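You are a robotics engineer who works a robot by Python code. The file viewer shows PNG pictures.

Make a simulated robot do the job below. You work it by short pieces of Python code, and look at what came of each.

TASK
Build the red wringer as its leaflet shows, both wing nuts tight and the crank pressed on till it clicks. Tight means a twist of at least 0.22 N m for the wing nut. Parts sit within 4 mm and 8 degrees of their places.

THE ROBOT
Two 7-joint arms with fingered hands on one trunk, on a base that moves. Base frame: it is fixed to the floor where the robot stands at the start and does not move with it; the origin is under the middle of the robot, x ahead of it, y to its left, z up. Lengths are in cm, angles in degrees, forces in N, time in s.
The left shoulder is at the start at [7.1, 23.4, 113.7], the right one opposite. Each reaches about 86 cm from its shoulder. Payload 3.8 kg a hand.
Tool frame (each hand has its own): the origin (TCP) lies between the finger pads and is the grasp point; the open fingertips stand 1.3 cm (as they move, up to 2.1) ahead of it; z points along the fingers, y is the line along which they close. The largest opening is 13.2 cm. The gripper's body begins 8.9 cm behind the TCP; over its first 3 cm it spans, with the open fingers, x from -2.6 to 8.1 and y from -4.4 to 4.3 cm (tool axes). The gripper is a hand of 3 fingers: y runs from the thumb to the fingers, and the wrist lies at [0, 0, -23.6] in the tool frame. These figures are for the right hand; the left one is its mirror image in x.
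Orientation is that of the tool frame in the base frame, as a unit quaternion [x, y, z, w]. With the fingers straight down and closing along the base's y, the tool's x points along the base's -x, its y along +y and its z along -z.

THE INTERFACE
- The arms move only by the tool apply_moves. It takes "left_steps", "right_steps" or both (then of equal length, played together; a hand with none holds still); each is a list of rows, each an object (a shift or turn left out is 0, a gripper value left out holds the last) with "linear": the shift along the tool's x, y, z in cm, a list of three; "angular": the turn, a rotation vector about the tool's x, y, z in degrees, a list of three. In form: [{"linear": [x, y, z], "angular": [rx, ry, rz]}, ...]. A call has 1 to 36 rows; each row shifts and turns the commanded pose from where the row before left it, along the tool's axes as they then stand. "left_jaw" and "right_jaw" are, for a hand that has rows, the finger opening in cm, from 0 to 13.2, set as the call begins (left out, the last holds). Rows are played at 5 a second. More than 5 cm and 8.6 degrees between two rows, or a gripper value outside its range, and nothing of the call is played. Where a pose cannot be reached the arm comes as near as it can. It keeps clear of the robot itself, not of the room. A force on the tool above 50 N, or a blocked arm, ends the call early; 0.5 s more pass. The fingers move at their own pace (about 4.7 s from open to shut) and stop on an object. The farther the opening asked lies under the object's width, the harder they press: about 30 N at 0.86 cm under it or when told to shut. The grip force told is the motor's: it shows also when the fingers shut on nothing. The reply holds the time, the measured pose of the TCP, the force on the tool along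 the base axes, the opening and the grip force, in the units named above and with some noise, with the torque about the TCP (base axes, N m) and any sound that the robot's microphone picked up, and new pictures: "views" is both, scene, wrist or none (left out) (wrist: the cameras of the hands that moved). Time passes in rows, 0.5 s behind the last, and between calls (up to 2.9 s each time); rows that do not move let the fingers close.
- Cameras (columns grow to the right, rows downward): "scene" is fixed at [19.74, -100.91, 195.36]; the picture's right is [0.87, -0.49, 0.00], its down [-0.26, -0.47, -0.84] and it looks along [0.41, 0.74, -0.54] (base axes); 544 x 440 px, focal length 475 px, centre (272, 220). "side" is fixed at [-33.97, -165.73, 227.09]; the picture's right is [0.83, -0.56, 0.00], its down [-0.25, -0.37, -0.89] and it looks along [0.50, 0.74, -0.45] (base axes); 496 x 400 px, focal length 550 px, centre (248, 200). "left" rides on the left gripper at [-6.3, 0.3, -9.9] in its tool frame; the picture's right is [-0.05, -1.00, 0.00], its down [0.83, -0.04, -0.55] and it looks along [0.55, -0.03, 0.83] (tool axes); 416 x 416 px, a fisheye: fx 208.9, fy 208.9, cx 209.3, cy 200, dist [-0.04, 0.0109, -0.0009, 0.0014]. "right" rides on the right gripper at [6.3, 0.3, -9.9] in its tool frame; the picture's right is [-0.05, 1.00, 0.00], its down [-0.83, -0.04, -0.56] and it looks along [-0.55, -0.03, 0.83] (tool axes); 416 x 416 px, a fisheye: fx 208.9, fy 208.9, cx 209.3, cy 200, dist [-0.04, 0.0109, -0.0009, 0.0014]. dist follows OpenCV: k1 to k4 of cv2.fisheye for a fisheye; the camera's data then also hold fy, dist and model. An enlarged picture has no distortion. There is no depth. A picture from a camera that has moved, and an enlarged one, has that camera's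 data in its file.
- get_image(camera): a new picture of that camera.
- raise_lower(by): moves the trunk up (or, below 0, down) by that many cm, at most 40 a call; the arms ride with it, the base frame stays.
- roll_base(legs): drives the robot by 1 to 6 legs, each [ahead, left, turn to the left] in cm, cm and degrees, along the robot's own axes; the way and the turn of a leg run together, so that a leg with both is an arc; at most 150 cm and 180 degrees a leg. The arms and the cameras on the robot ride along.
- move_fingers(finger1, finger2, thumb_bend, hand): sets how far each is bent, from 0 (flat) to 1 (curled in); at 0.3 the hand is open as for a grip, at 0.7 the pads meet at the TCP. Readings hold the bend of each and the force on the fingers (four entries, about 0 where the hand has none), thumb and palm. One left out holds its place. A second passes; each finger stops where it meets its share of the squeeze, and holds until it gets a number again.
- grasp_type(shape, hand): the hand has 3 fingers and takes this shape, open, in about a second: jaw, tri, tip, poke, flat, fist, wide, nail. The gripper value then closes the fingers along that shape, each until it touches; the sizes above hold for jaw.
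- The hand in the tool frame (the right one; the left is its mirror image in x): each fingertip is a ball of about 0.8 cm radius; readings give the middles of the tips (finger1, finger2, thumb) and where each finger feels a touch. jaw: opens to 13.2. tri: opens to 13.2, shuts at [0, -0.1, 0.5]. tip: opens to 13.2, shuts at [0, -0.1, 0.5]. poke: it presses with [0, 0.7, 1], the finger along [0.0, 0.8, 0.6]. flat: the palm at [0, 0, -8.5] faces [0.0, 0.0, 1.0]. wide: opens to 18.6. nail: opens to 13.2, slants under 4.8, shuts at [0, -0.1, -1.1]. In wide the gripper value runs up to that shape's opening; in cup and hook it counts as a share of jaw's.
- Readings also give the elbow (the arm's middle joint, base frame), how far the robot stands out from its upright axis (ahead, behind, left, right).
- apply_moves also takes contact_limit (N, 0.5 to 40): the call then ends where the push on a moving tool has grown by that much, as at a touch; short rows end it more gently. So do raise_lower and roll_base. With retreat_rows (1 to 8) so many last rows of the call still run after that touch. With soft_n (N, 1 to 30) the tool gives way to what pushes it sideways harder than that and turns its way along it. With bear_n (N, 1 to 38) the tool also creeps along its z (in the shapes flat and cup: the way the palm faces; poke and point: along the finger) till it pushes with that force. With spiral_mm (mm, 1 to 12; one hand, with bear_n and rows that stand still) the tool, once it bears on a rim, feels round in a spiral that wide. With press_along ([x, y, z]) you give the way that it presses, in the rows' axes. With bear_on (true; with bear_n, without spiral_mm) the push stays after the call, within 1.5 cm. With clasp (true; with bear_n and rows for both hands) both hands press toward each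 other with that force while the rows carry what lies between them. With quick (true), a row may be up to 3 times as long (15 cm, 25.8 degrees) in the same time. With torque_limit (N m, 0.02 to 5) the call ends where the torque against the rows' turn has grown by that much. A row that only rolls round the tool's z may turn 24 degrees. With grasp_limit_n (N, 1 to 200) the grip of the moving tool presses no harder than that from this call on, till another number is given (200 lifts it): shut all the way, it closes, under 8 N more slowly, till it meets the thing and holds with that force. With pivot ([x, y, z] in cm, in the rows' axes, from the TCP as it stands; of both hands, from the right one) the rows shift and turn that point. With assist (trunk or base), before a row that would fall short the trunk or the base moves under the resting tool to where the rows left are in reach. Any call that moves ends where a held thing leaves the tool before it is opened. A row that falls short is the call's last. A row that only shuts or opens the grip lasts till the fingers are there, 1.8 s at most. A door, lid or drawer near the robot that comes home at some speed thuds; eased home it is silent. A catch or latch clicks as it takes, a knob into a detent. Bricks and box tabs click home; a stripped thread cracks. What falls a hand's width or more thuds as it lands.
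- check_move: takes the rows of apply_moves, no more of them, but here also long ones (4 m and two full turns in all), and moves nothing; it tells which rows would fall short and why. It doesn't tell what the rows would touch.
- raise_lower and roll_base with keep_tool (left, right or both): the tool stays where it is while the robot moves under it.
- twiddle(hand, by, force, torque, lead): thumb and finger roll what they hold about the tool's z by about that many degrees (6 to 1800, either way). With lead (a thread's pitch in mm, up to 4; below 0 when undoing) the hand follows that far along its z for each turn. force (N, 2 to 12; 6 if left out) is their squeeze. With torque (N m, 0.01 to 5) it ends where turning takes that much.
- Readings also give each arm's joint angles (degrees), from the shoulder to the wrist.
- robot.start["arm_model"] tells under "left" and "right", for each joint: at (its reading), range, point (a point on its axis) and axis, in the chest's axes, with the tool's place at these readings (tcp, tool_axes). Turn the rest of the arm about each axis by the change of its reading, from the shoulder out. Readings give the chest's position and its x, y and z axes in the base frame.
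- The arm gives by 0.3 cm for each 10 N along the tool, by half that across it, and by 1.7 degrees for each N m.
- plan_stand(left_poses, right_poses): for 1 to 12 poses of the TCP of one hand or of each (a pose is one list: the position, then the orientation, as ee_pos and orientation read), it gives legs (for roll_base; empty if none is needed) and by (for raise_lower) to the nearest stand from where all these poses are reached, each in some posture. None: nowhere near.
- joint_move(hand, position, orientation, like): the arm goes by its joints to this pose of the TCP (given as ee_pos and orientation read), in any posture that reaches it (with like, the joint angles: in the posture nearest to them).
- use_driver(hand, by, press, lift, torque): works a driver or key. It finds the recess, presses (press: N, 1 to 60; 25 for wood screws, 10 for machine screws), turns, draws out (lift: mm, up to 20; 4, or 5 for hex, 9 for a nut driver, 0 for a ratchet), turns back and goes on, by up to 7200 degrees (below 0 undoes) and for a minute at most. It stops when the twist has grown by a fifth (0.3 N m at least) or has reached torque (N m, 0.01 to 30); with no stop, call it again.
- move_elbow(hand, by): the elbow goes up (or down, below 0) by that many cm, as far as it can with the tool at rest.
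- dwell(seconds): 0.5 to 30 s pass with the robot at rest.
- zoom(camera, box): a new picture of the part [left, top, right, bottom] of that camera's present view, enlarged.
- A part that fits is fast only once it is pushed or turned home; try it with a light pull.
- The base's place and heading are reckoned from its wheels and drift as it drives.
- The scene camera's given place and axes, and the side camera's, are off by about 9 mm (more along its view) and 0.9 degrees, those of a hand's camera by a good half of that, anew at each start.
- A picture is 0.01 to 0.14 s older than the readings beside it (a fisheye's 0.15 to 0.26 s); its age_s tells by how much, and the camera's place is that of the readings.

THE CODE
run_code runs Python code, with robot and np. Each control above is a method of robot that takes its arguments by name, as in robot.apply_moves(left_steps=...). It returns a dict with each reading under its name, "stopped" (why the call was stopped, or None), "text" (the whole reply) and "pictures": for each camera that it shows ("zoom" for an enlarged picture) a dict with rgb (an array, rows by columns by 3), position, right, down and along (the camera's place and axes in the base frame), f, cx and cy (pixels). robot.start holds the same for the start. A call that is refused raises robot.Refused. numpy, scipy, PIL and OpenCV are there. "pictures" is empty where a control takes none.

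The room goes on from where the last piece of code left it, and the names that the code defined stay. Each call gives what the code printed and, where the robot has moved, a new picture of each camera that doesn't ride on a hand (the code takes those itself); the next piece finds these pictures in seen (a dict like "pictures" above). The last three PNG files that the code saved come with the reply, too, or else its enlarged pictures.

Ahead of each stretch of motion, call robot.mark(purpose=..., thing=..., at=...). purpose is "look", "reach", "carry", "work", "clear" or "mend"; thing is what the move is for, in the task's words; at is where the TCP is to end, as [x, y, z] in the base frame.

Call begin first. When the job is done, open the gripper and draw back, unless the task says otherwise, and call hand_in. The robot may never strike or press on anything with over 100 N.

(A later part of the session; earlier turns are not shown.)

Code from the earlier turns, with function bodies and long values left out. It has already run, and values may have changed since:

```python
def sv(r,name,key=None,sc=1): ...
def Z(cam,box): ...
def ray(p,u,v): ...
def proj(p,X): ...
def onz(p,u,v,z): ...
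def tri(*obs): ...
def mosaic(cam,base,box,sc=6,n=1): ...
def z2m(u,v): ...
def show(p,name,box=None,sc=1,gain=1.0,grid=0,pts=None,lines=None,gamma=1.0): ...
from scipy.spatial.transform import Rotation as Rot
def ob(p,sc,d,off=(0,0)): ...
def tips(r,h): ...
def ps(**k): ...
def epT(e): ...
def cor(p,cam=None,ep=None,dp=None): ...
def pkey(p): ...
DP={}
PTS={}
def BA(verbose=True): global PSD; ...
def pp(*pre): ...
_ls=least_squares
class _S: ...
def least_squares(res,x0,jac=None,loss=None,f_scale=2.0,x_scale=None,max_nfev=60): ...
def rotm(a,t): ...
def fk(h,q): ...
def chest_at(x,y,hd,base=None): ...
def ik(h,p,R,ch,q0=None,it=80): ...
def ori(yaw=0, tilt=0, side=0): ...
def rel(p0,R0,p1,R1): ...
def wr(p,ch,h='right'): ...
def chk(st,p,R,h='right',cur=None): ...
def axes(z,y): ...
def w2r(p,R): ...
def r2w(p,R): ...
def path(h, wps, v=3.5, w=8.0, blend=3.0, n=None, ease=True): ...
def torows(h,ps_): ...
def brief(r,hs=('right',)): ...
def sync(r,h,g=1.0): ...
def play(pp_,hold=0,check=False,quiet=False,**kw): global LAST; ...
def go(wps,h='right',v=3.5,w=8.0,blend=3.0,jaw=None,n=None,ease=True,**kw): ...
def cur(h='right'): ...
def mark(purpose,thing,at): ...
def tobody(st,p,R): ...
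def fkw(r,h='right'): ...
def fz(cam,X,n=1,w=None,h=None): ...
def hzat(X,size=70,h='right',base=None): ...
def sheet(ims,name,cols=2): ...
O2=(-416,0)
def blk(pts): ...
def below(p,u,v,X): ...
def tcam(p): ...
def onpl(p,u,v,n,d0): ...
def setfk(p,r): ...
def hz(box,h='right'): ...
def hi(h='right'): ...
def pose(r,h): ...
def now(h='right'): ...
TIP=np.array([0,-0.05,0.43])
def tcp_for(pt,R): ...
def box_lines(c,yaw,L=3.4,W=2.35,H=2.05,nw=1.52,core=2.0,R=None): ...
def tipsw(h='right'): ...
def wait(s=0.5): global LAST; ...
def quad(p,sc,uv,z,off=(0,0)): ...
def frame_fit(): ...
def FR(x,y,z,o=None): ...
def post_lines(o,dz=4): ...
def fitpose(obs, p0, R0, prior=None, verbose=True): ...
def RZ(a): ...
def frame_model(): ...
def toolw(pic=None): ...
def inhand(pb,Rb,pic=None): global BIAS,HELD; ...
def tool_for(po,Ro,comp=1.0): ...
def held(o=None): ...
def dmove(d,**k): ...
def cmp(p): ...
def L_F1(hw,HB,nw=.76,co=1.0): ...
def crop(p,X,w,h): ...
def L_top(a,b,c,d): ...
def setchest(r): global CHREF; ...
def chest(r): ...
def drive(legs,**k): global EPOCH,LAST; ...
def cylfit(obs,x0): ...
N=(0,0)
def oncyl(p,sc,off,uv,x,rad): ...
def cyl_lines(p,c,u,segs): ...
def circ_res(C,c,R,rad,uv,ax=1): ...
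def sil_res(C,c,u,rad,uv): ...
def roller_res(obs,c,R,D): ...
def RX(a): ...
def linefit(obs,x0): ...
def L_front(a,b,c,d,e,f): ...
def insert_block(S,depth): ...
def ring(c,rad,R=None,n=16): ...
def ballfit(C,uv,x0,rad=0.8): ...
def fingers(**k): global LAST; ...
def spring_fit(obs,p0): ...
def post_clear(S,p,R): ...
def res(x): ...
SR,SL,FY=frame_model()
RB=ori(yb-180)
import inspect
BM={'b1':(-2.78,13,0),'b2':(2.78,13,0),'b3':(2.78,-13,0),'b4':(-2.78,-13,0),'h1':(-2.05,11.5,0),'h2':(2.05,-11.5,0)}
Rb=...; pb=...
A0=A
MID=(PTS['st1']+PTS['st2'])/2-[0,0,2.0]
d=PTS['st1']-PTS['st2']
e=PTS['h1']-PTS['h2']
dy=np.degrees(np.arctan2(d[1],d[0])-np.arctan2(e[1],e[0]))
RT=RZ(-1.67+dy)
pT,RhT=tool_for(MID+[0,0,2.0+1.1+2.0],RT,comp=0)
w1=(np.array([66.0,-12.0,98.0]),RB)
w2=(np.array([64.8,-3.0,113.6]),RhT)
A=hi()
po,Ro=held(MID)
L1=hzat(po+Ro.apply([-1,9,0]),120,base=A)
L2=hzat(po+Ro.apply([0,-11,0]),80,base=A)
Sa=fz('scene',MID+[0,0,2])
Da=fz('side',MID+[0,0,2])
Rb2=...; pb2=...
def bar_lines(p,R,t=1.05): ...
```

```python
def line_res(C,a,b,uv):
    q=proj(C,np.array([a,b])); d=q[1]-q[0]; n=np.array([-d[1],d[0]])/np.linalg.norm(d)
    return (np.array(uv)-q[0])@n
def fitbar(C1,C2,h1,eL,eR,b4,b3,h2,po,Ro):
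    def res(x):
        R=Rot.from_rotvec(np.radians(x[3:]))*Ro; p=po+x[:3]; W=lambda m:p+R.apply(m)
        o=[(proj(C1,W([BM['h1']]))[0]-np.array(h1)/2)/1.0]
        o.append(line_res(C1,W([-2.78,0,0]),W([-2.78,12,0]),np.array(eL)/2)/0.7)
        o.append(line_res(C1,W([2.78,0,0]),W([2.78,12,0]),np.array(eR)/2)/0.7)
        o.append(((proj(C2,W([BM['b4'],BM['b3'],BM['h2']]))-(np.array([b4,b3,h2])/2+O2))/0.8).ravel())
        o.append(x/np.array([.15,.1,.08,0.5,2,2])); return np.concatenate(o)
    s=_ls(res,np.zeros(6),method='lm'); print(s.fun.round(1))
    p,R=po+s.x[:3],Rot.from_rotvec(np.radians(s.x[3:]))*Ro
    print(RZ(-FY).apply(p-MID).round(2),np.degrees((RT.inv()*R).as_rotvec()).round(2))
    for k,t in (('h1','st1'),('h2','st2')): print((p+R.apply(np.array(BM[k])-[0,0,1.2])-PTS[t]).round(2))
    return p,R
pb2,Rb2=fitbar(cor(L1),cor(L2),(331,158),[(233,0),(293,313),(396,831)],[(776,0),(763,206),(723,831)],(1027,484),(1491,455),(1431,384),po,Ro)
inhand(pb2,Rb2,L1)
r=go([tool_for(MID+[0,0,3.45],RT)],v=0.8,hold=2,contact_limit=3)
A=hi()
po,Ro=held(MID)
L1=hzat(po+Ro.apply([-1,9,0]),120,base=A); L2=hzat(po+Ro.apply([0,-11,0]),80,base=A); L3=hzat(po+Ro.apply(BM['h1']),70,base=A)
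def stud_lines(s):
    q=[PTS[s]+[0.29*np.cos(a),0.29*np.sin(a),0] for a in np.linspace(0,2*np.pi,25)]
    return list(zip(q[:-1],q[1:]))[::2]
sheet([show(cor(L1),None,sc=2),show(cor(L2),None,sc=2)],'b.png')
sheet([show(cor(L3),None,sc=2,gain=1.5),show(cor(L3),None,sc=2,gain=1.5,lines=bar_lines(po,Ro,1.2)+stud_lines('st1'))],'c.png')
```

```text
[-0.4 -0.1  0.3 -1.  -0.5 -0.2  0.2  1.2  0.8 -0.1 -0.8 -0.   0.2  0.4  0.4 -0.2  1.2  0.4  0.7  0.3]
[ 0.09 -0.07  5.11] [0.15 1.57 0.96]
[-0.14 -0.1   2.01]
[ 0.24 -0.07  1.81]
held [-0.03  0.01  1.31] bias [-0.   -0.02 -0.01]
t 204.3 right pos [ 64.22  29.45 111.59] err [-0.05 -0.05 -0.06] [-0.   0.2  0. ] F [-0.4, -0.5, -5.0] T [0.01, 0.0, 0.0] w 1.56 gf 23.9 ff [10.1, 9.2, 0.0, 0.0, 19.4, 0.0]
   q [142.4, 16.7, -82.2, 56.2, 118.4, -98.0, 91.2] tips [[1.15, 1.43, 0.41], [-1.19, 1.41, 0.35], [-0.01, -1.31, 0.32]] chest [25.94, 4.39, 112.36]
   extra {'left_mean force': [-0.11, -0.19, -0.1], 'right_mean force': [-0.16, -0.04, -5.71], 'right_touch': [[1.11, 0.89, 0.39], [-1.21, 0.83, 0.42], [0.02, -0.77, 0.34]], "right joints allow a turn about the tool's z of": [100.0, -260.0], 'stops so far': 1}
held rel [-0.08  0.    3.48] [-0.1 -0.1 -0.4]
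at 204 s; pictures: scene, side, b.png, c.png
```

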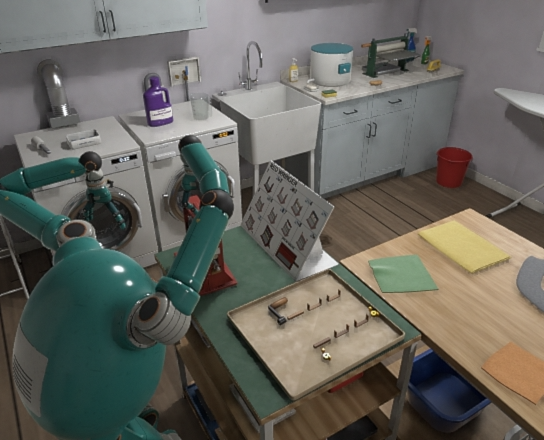

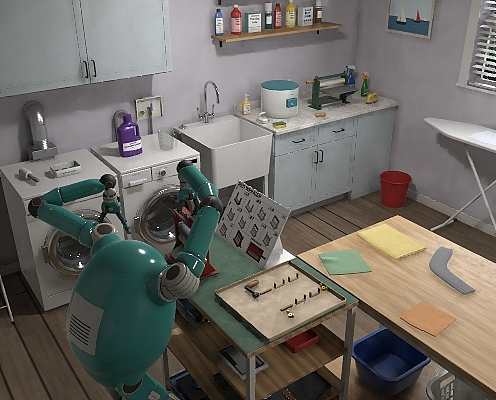

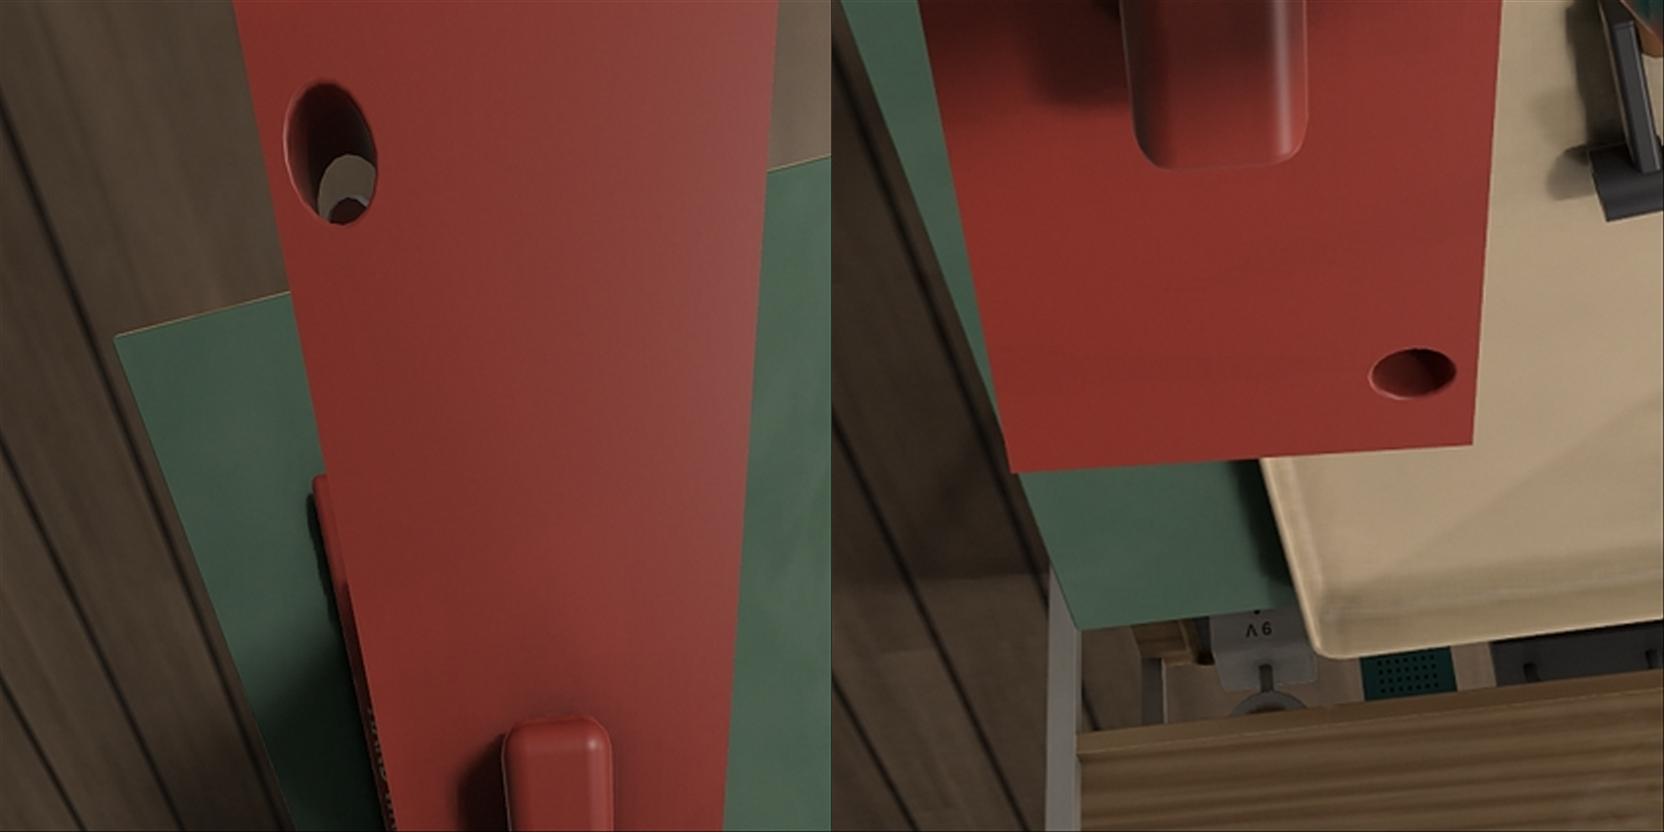

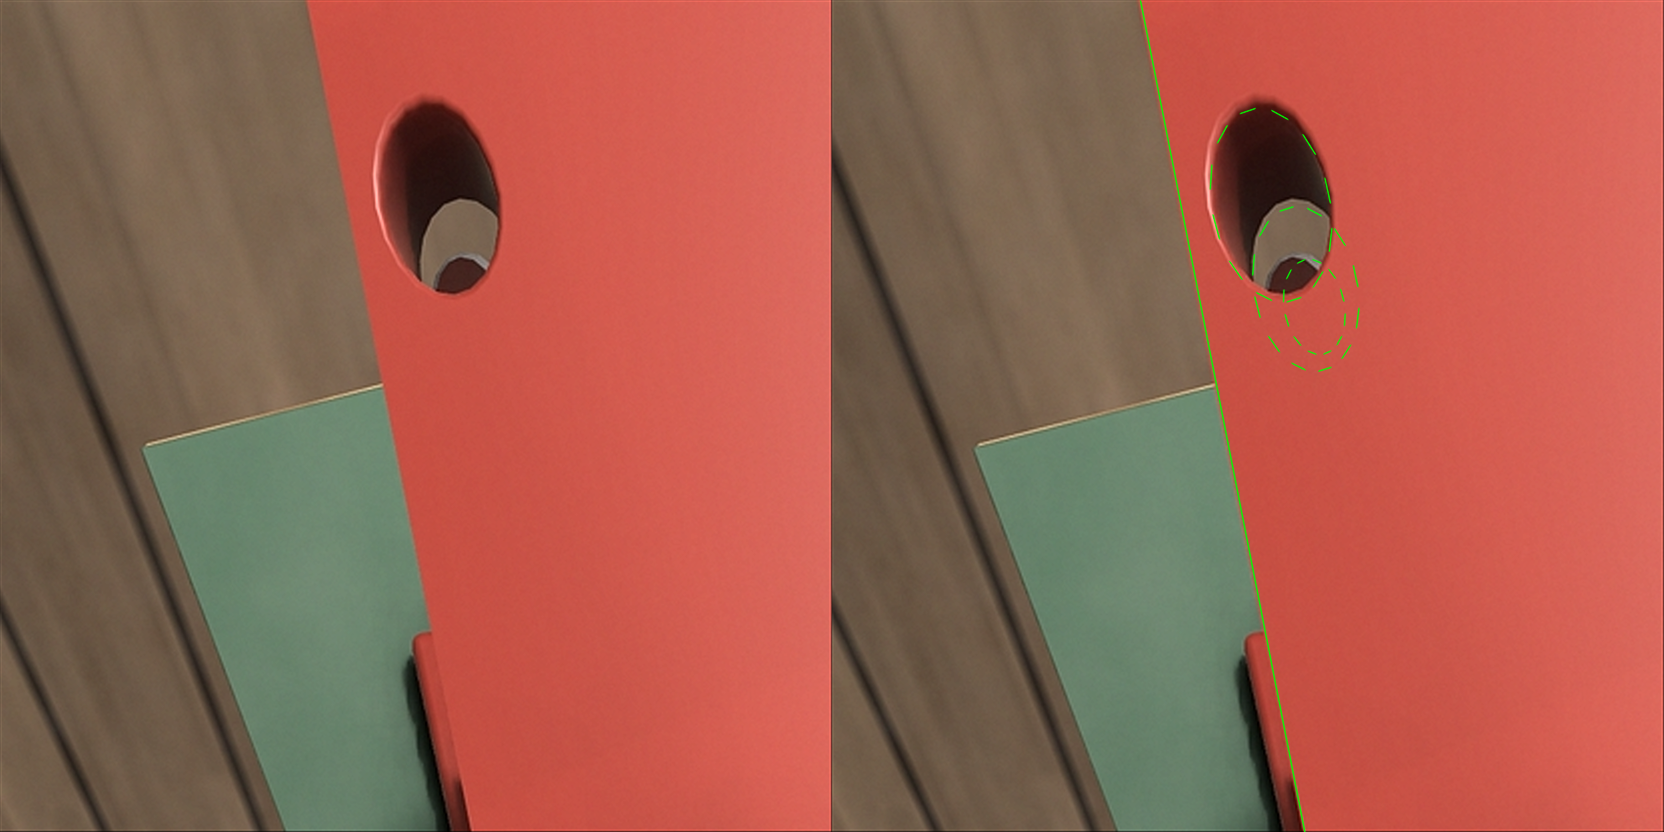

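```python
ob(L1,2,{'tc1':(115,337)}); ob(L2,2,{'tc2':(1080,630)},O2)
BA(False); print(DP[pkey(L1)].round(2))
pb2,Rb2=fitbar(cor(L1),cor(L2),(331,152),[(233,0),(289,291),(397,831)],[(778,0),(767,170),(723,831)],(1011,473),(1473,444),(1413,374),po,Ro)
sheet([show(cor(L3),None,box=[170,35,280,200],sc=6,gain=1.5),show(cor(L3),None,box=[170,35,280,200],sc=6,gain=1.5,lines=bar_lines(pb2,Rb2,1.2)+stud_lines('st1'))],'c.png')
```

```text
[ 0.02  0.   -0.03  0.05 -0.06 -0.04]
[-0.6 -0.1  0.3 -0.9 -0.3 -0.2  0.1  0.5  1.   0.  -1.1  0.1  0.1  0.3  0.4  0.6 -0.4  0.5 -0.  -0. ]
[-0.03  0.07  3.45] [ 0.14 -0.07 -0.42]
[0.06 0.07 0.29]
[-0.12  0.04  0.22]
at 204 s; pictures: c.png
```

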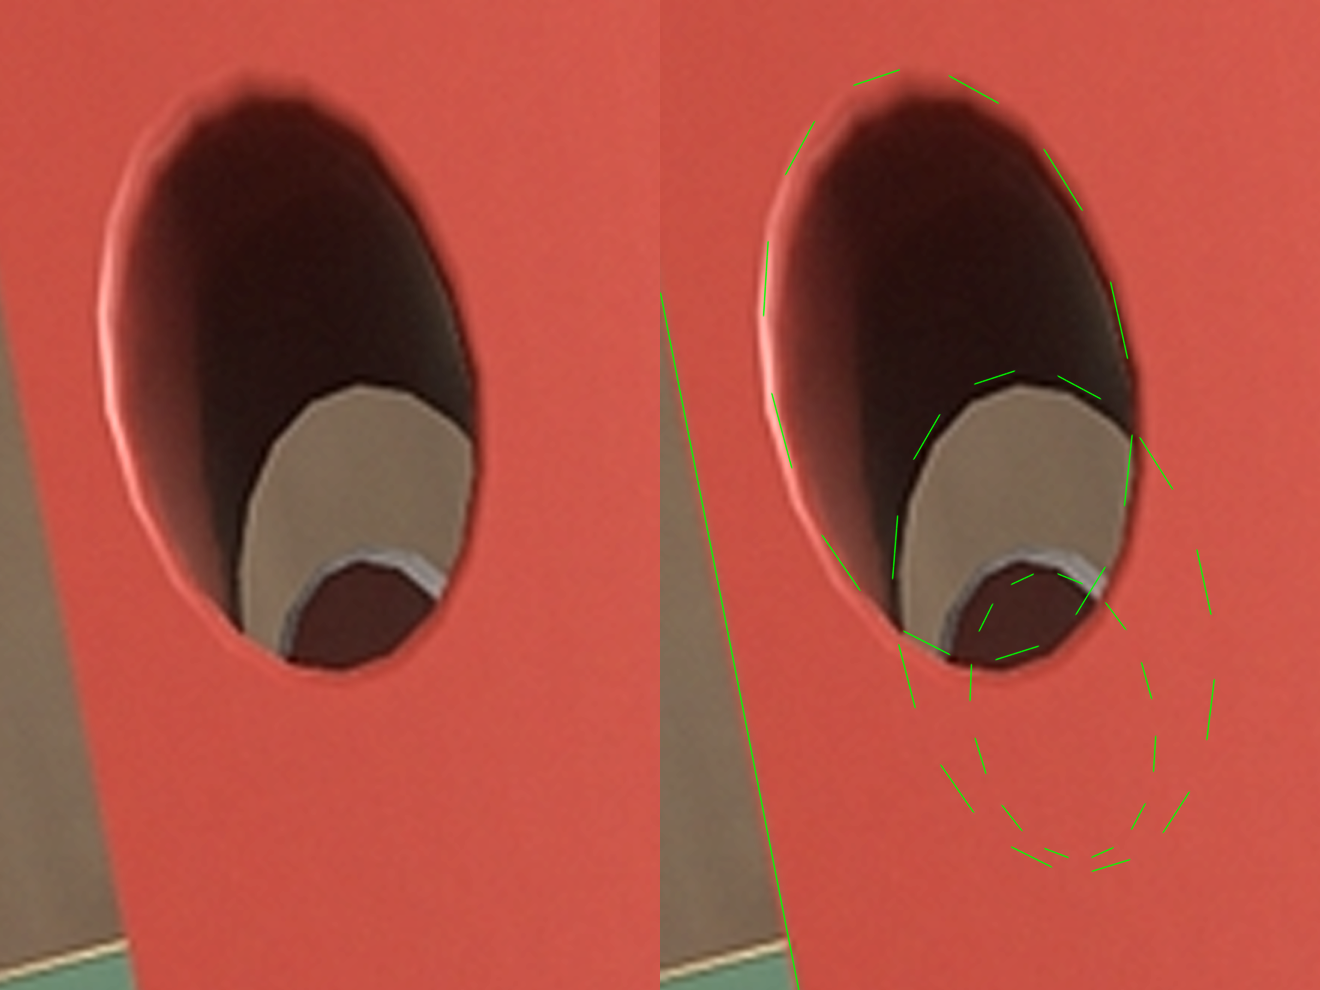

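```python
inhand(pb2,Rb2,L1)
o=MID+[-0.02,0.01,0]
r=go([tool_for(o+[0,0,3.35],RT),tool_for(o+[0,0,1.1],RT)],v=0.3,w=0.3,blend=0.05,contact_limit=4)
po,Ro=held(MID)
A=hi(); L1=hzat(po+Ro.apply([-1,9,0]),120,base=A); L2=hzat(po+Ro.apply([0,-11,0]),80,base=A)
sheet([show(cor(L1),None,sc=2),show(cor(L2),None,sc=2)],'b.png')
```

```text
held [-0.    0.01  1.31] bias [ 0.03  0.01 -0.04]
t 206.7 right pos [ 64.34  29.35 109.37] err [ 0.04 -0.09  0.06] [0.1 0.2 0.1] F [-0.4, -2.0, -1.1] T [-0.02, 0.04, -0.01] w 1.58 gf 24.1 ff [10.4, 8.9, 0.0, 0.0, 19.5, 0.0]
   q [140.2, 17.5, -82.4, 59.9, 117.0, -95.6, 92.5] tips [[1.15, 1.43, 0.41], [-1.19, 1.41, 0.35], [-0.01, -1.31, 0.32]] chest [25.92, 4.37, 112.37]
   extra {'right_touch': [[1.09, 0.87, 0.36], [-1.11, 0.86, 0.37], [-0.02, -0.71, 0.32]], "right joints allow a turn about the tool's z of": [100.0, -260.0], 'stops so far': 1}
held rel [ 0.08 -0.02  1.22] [ 0.2  0.  -0. ]
at 207 s; pictures: scene, side, b.png
```

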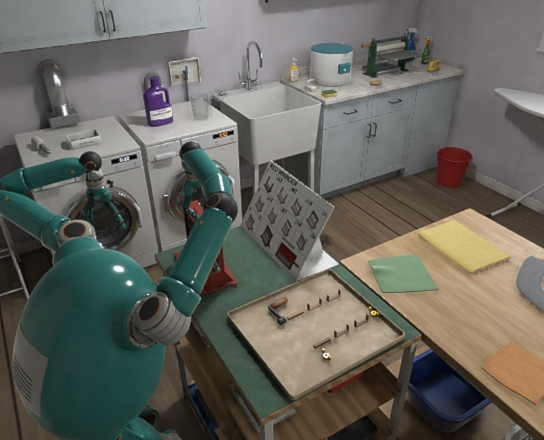

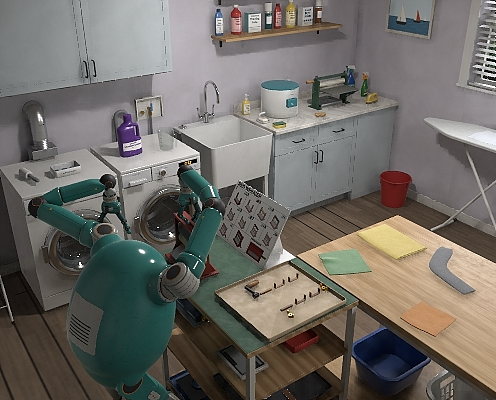

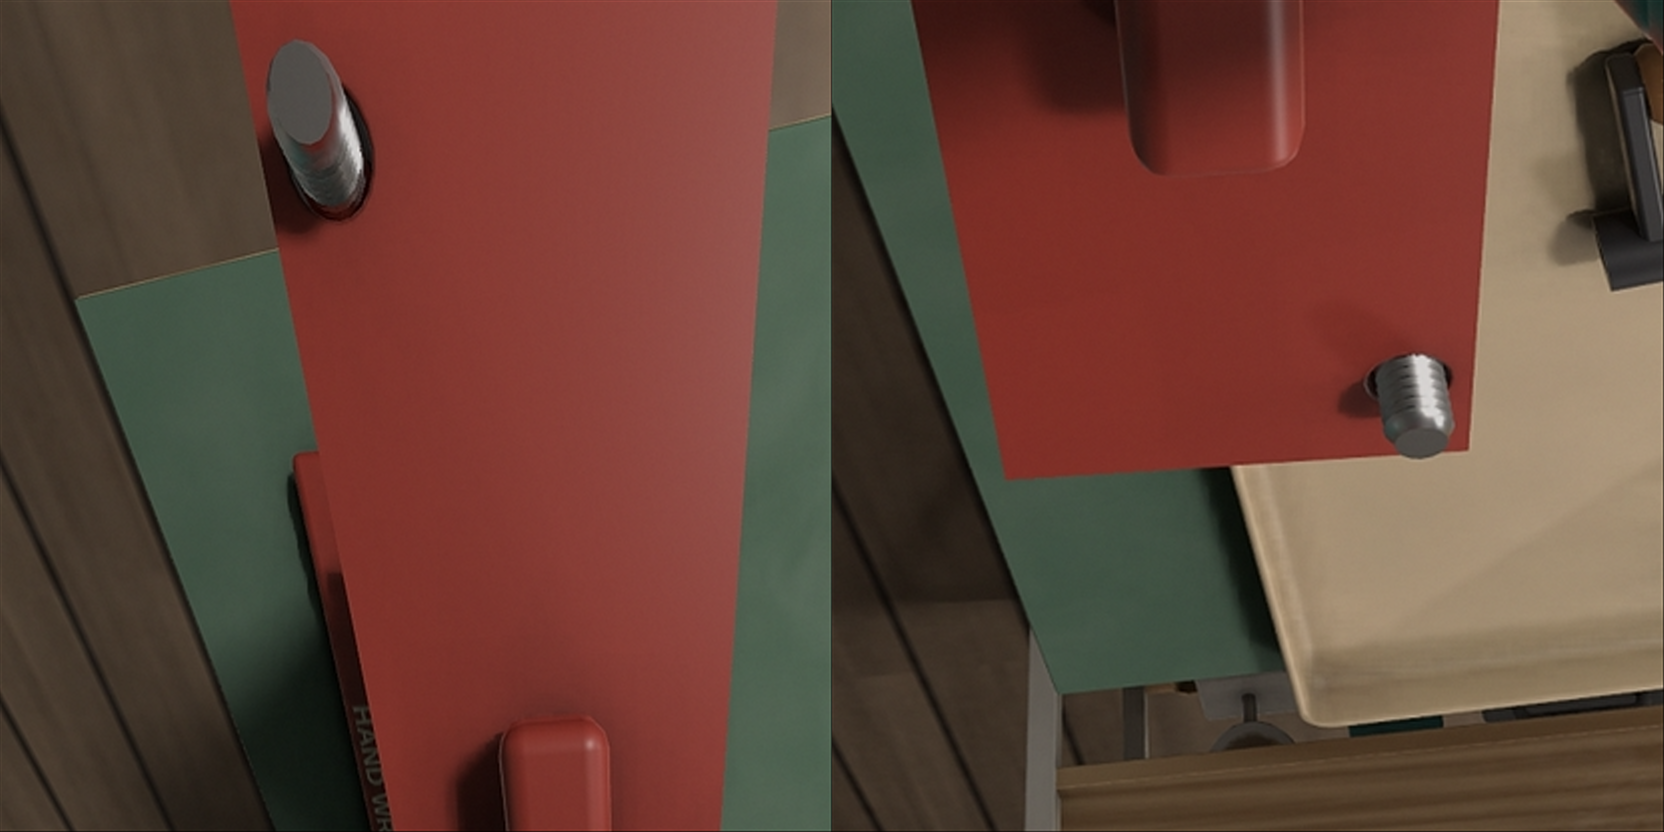

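```python
mark('work','top bar',cur()[0]-[0,0,0.3])
r=dmove([0,0,-0.4],v=0.12,contact_limit=6)
po,Ro=held(MID)
n1=PTS['n1'].copy()
RN=ori(90)
hov=tcp_for(n1+[0,0,5.0],RN)
p,R=cur()
wp=[(p+[0,0,5.5],R),(np.array([66,12,116.5]),ori(-45)),(np.array([72,-8,110.]),ori(25)),(hov+[0,0,4],ori(80)),(hov,RN)]
go(wp,check=True)
Sn=fz('scene',n1); Dn=fz('side',n1)
sheet([show(crop(cor(Sn),n1,140,140),None,sc=5),show(crop(cor(Dn),n1,140,140),None,sc=5)],'a.png')
```

```text
t 208.0 right pos [ 64.3   29.37 109.46] err [ 0.01 -0.07  0.56] [ 0.1  0.2 -0. ] F [1.0, -0.9, -2.1] T [-0.03, 0.0, 0.02] w 1.52 gf 24.3 ff [10.8, 9.2, 0.1, 0.0, 18.9, 0.1]
   q [140.3, 17.4, -82.3, 59.7, 117.0, -95.8, 92.6] tips [[1.15, 1.43, 0.41], [-1.17, 1.32, 0.52], [-0.01, -1.31, 0.32]] chest [25.93, 4.38, 112.35]
STOPPED: stopped in row 4 (right hand): the force on the tool changed by as much as was asked; the commanded pose now lies on the row's line, as far along as the tool got
   extra {'right_touch': [[1.04, 0.81, 0.4], [-1.22, 0.87, 0.4], [0.05, -0.72, 0.33]], "right joints allow a turn about the tool's z of": [100.0, -260.0], 'stops so far': 1, 'stopped in row 4 (right hand)': "the force on the tool changed by as much as was asked; the commanded pose now lies on the row's line, as far along as the tool got"}
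held rel [ 0.04 -0.    1.32] [ 0.1  0.  -0.1]
{'right_steps': 26} every row is in reach
right fingertips at the last pose, as now bent (base frame): [[76.6, -28.7, 92.8], [76.6, -26.3, 92.7], [79.3, -27.6, 92.9]]
box [206, 93, 346, 233]
Traceback (most recent call last):
  File "code97", line 11, in <module>
    sheet([show(crop(cor(Sn),n1,140,140),None,sc=5),show(crop(cor(Dn),n1,140,140),None,sc=5)],'a.png')
           ~~~~^^^^^^^^^^^^^^^^^^^^^^^^^^^^^^^^^^^^
  File "code4", line 2, in show
    im=p['rgb']
       ~^^^^^^^
TypeError: list indices must be integers or slices, not str
at 208 s; pictures: scene, side, 576_zoom.png, 577_zoom.png
```

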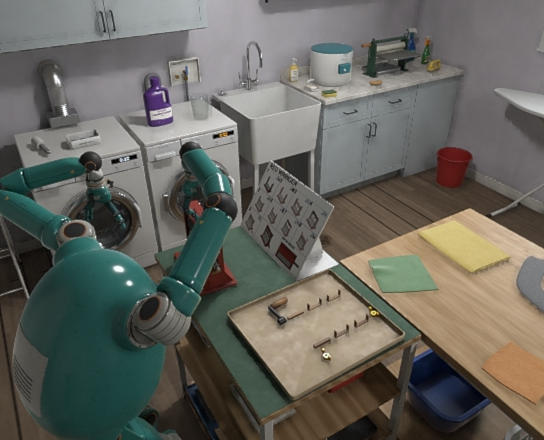

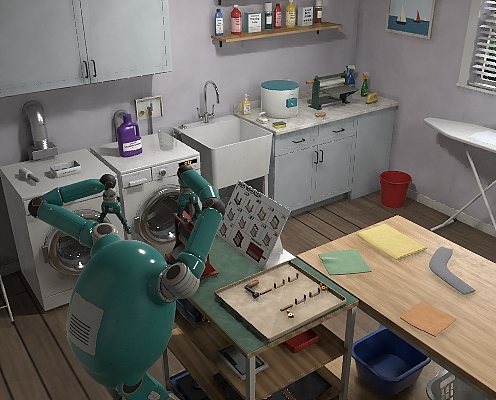

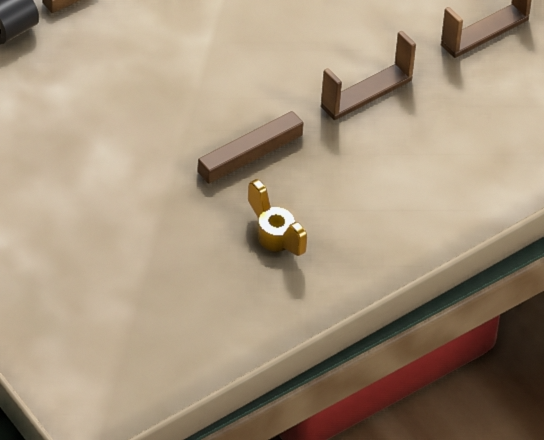

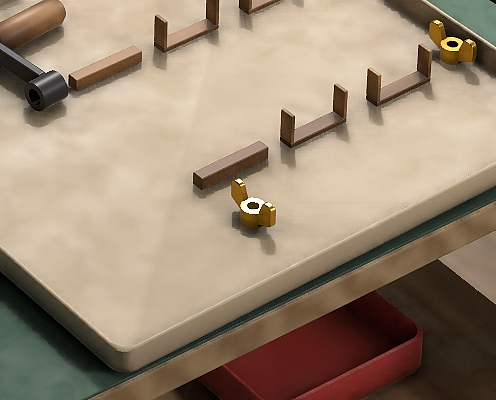

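```python
b1=crop(Sn,n1,140,140); b2=crop(Dn,n1,140,140)
sheet([show(cor(Sn),None,box=b1,sc=5,pts=[n1]),show(cor(Dn),None,box=b2,sc=5,pts=[n1])],'a.png')
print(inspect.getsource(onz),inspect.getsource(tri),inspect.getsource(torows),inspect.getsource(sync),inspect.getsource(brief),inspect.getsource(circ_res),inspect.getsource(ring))
```

```text
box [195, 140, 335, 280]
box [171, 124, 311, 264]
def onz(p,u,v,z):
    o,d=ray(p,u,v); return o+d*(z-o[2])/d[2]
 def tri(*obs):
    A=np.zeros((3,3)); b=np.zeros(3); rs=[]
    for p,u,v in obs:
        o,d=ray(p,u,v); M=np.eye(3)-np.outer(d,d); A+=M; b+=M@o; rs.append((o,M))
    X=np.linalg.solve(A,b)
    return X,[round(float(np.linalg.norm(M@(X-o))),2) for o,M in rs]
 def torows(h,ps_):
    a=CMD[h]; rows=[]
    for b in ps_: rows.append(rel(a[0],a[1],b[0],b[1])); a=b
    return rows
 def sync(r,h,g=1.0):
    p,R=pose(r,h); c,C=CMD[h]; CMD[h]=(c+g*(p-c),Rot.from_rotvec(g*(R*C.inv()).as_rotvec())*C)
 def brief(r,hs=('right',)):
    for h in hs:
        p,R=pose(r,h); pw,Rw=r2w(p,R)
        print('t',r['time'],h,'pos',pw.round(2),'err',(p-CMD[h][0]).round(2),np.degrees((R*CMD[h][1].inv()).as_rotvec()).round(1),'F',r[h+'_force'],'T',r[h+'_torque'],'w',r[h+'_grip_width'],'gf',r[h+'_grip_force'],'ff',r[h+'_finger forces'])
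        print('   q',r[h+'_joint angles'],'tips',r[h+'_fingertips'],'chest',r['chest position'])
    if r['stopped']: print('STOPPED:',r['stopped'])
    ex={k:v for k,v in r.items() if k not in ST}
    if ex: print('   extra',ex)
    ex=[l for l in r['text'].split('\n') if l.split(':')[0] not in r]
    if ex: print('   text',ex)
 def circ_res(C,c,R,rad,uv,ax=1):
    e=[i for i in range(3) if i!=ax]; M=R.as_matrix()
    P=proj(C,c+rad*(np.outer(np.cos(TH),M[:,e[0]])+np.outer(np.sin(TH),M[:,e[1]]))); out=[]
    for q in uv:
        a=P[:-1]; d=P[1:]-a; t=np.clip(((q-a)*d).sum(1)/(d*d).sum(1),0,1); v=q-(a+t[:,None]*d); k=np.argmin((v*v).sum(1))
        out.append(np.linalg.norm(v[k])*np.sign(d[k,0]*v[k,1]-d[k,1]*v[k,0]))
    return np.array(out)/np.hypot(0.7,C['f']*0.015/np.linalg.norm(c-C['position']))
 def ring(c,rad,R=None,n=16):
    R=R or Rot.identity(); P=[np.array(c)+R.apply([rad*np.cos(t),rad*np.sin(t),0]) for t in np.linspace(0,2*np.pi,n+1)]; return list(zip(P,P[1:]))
at 208 s; pictures: a.png
```

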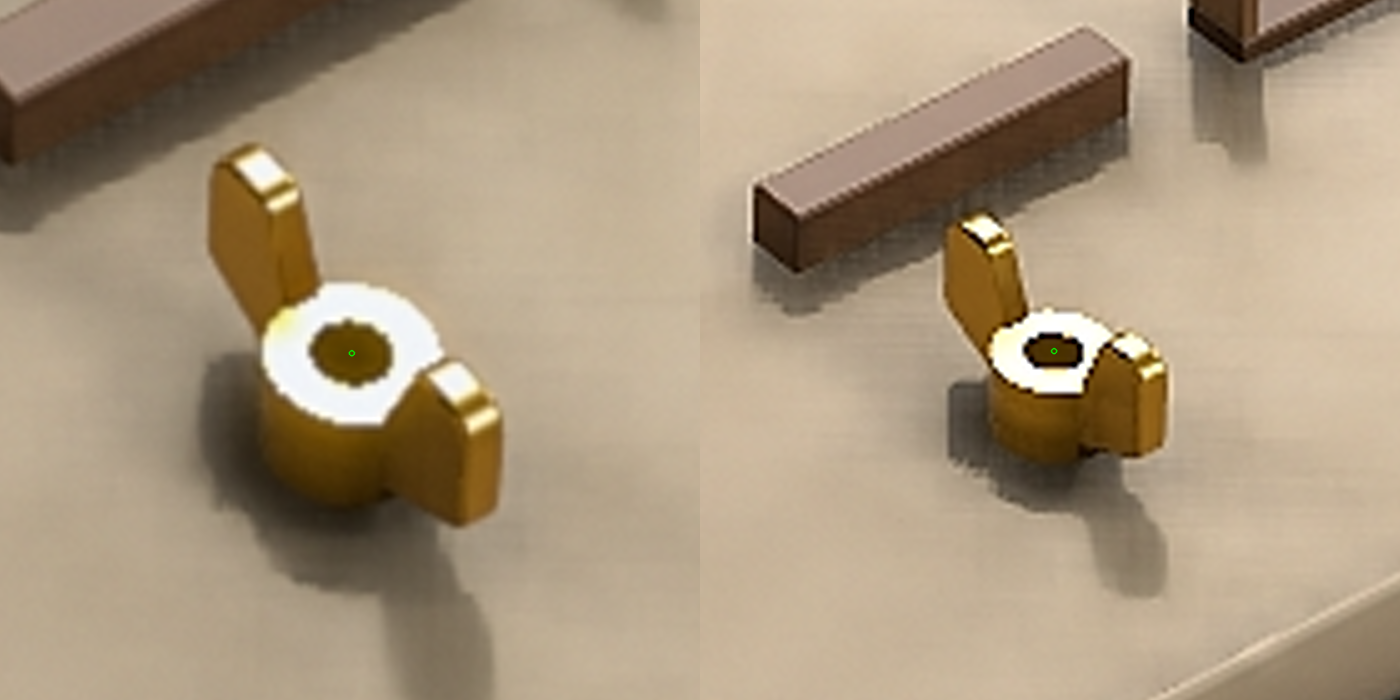

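```python
C=cor(Sn)
for z in (88.7,88.8,88.9,89.0):
    a=onz(C,261/5+b1[0],171/5+b1[1],z); b=onz(C,456/5+b1[0],380/5+b1[1],z); print(z,((a+b)/2-n1).round(2),np.linalg.norm(a-b).round(2),np.degrees(np.arctan2(*(a-b)[1::-1])).round(1))
yn=np.degrees(np.arctan2(*(a-b)[1::-1]))
assert 70<yn<110
RN=ori(yn); hov=tcp_for(n1+[0,0,4.5],RN)
p,R=cur()
mark('clear','top bar',p+[0,0,5.5])
r=go([],jaw=2.9,hold=1,quiet=True); print(r['right_grip_width'],r['right_force'])
wp=[(p+[0,0,5.5],R),(np.array([66,12,116.5]),ori(-45)),(np.array([72,-8,110.]),ori(25)),(hov+[0,0,4],ori(yn-10)),(hov,RN)]
mark('reach','wing nut',hov-[0,0,4.6])
r=go(wp,hold=2)
A=hi(); M1=hzat(n1,70,base=A)
Sa=fz('scene',MID+[0,-4,0]); Da=fz('side',MID+[0,0,-2])
sheet([show(cor(A),None,sc=2,pts=tipsw()),show(cor(M1),None,sc=2,pts=[n1])],'a.png')
sheet([show(cor(Sa),None,sc=1.8,gain=1.3,pts=[PTS['st1'],PTS['st2']]),show(cor(Da),None,sc=1.8,gain=1.3,pts=[PTS['st1'],PTS['st2']])],'b.png')
```

```text
88.7 [0.09 0.1  0.96] 3.08 92.5
88.8 [0.03 0.03 1.06] 3.08 92.5
88.9 [-0.02 -0.04  1.16] 3.08 92.5
89.0 [-0.08 -0.11  1.26] 3.08 92.5
2.77 [0.5, -0.1, 1.7]
t 215.5 right pos [ 78.35 -27.04  92.75] err [ 0.11 -0.08  0.08] [-0.2 -0.1 -0. ] F [-0.2, 0.3, 0.3] T [0.02, 0.02, 0.01] w 2.95 gf 0.0 ff [0.1, 0.0, 0.1, 0.1, 0.0, 0.0]
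   q [90.7, 100.8, -72.9, 103.7, 101.9, -81.6, -142.9] tips [[1.21, 2.14, 0.5], [-1.15, 2.26, 0.48], [-0.02, -2.34, 0.37]] chest [25.91, 4.39, 112.34]
   extra {'left_mean force': [-0.34, 0.34, 0.42], 'right_mean force': [-0.14, 0.22, -0.36], "right joints allow a turn about the tool's z of": [310.0, -30.0], 'stops so far': 1}
at 215 s; pictures: scene, side, a.png, b.png
```

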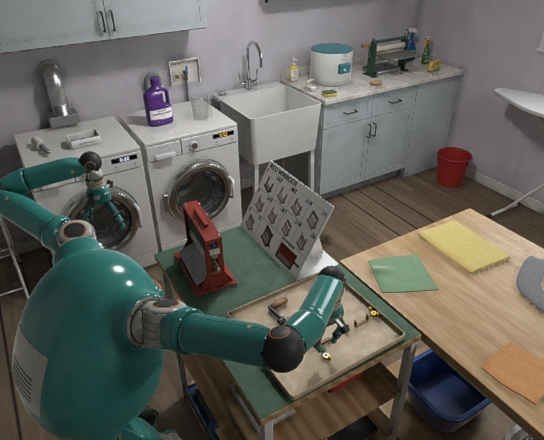

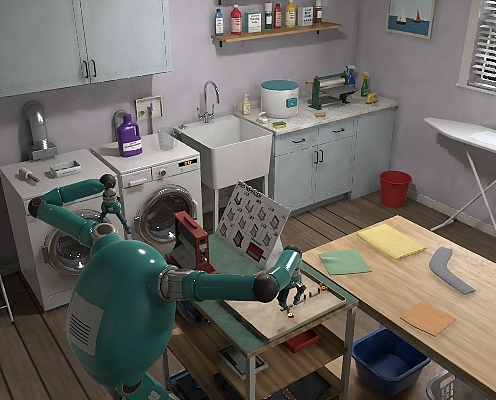

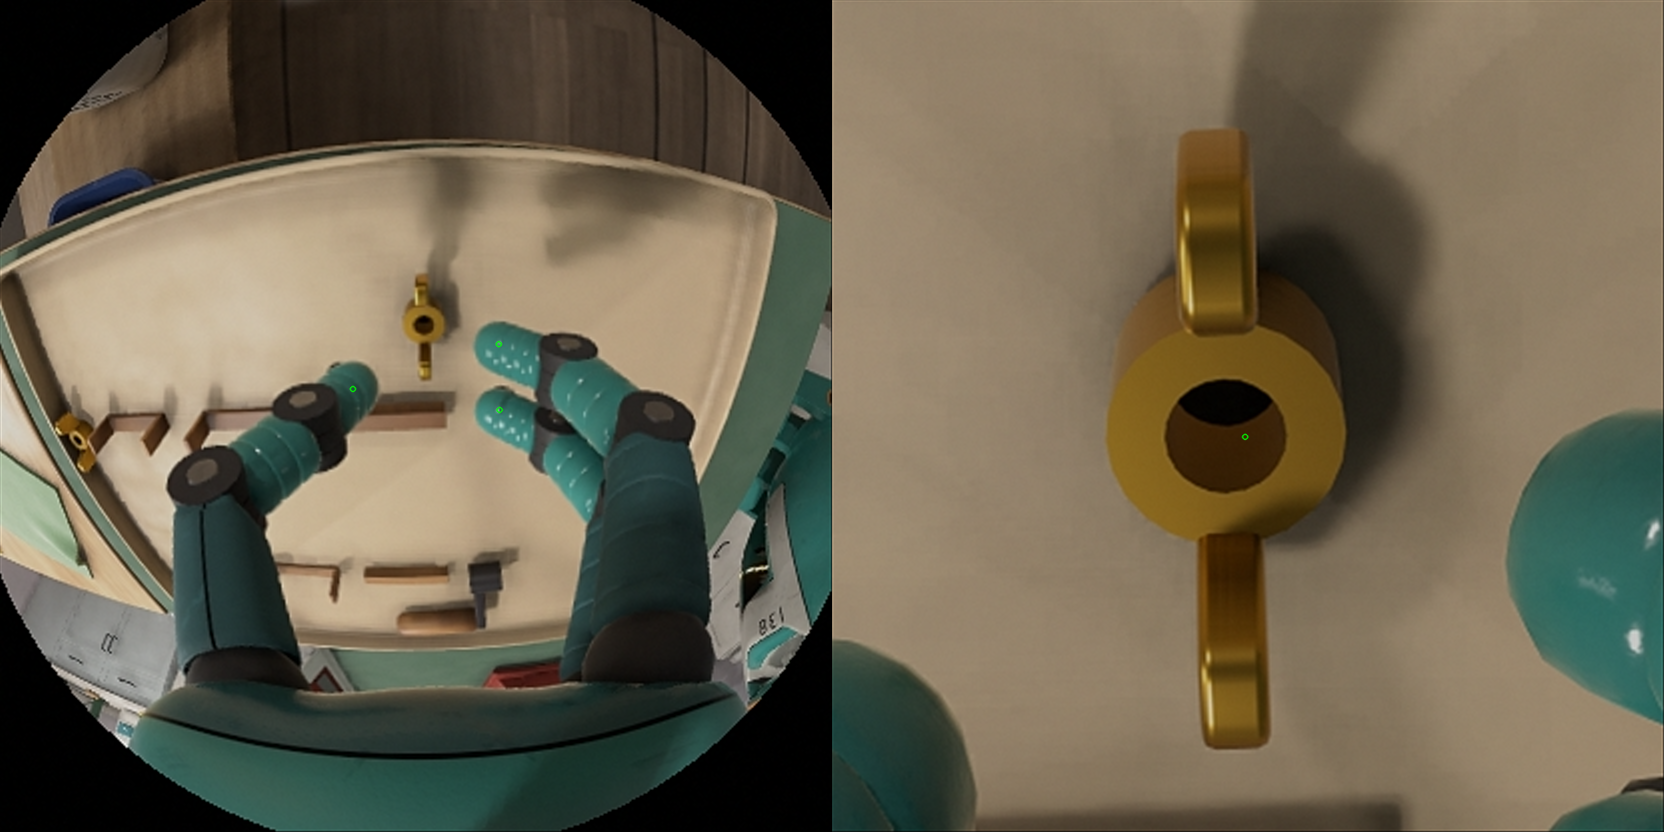

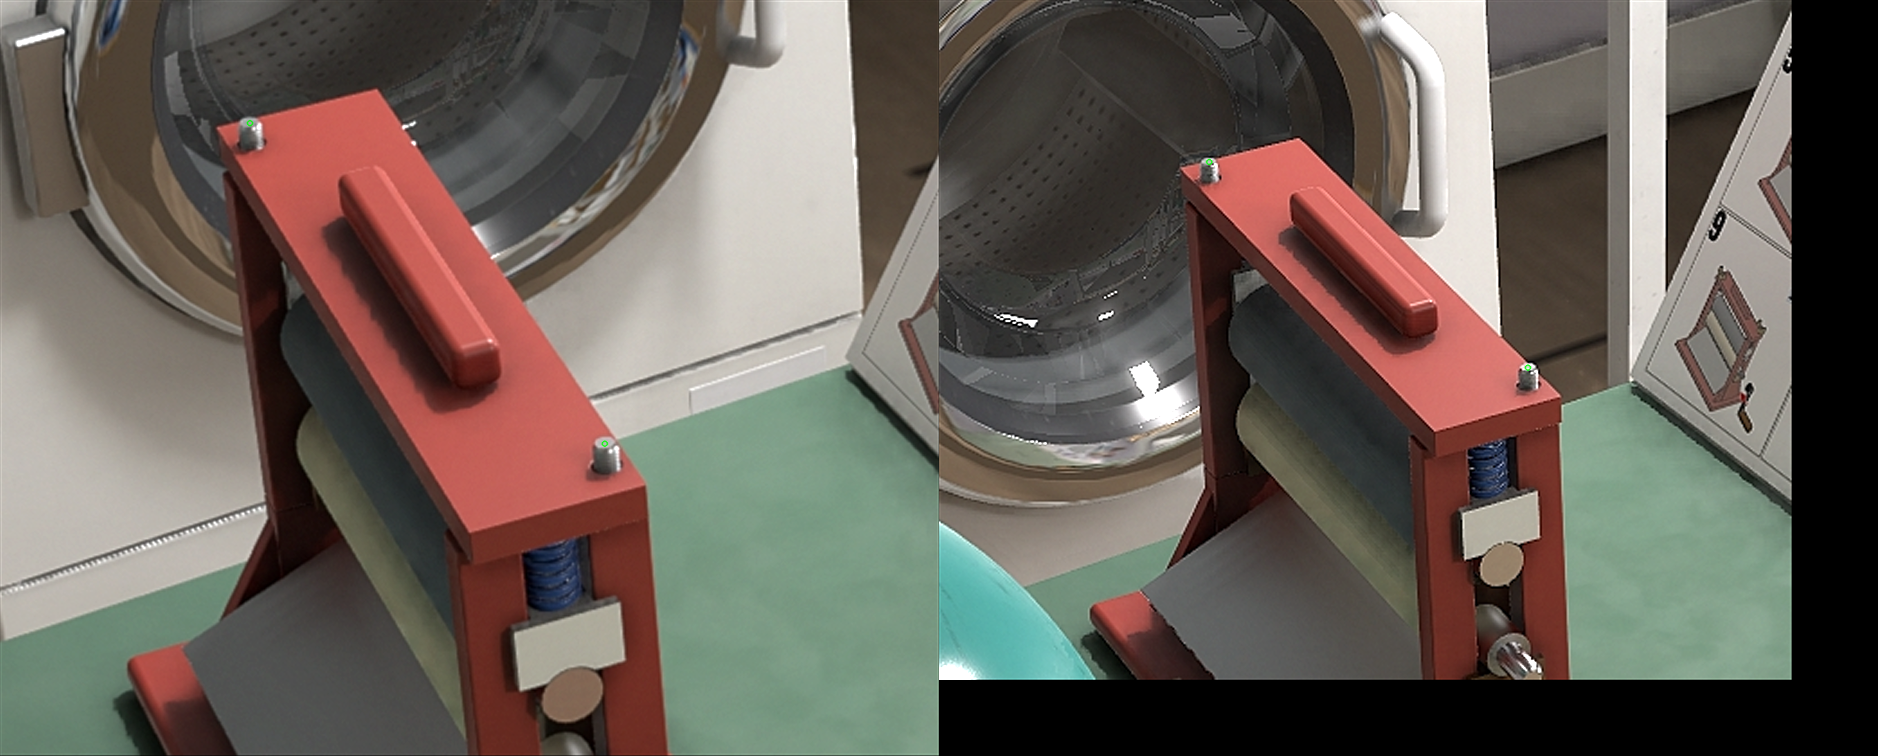

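```python
ob(M1,2,{'n1':(1226,436)},O2); ob(Sn,5,{'n1':(351,353)},b1[:2]); ob(Dn,5,{'n1':(354,351)},b2[:2])
ob(Sa,1.8,{'st1':(250,123),'st2':(604,443)})
BA(False); print(DP[pkey(M1)].round(2),PTS['n1'].round(2))
C=cor(M1); zt=PTS['n1'][2]
q=lambda u,v,z:onz(C,u/2-416,v/2,z)
c=q(1226,436,zt); print(c.round(2),'hub d',np.linalg.norm(q(1107,436,zt)-q(1346,436,zt)),'bore',np.linalg.norm(q(1165,436,zt)-q(1287,436,zt)))
a=q(1217,275,zt+1.1); b=q(1236,718,zt+1.1); print(((a+b)/2-c).round(2),np.degrees(np.arctan2(*(b-a)[1::-1])).round(1),'wing t',np.linalg.norm(q(1177,275,zt+1.1)-q(1257,275,zt+1.1)))
print('tips',np.round(tipsw(),2), 'tool',toolw(M1)[0].round(2),now()[0].round(2),cur()[0].round(2))
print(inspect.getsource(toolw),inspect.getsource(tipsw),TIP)
```

```text
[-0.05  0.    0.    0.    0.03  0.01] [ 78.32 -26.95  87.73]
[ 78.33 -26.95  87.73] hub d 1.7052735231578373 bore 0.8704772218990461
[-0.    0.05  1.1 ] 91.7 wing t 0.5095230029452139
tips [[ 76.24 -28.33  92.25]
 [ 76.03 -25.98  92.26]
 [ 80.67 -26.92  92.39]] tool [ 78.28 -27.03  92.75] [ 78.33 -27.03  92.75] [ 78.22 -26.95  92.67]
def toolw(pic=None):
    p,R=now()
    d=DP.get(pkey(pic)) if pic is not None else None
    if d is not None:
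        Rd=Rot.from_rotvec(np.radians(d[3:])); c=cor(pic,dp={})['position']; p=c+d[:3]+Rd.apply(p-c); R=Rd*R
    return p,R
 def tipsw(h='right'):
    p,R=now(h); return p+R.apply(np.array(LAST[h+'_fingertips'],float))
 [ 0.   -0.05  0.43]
at 215 s; pictures: none, as the robot has not moved
```

```python
RN=ori(92.0); n1=PTS['n1'].copy()
G=np.array([n1[0],n1[1]+0.02,88.0])-RN.apply([0,0.25,0])-(toolw(M1)[0]-now()[0])
r=go([(cmp(G),RN)],v=1.2,contact_limit=3)
print(now()[0].round(2),G.round(2))
A=hi(); M2=hzat(n1,90,base=A)
sheet([show(cor(A),None,sc=2,pts=tipsw()),show(cor(M2),None,sc=2,pts=[n1]+list(tipsw()))],'a.png')
```

```text
t 217.8 right pos [ 78.67 -26.82  88.04] err [0.15 0.01 0.13] [-0.1 -0.2  0.4] F [0.5, -0.4, 0.4] T [-0.01, -0.02, 0.0] w 2.95 gf 0.1 ff [0.0, 0.0, 0.0, 0.0, 0.0, 0.0]
   q [86.0, 98.3, -74.7, 103.3, 99.0, -75.3, -142.2] tips [[1.21, 2.14, 0.5], [-1.15, 2.26, 0.48], [-0.02, -2.34, 0.37]] chest [25.92, 4.38, 112.33]
   extra {"right joints allow a turn about the tool's z of": [310.0, -30.0], 'stops so far': 1}
[ 78.67 -26.82  88.04] [ 78.63 -26.92  88.  ]
at 218 s; pictures: scene, side, a.png
```

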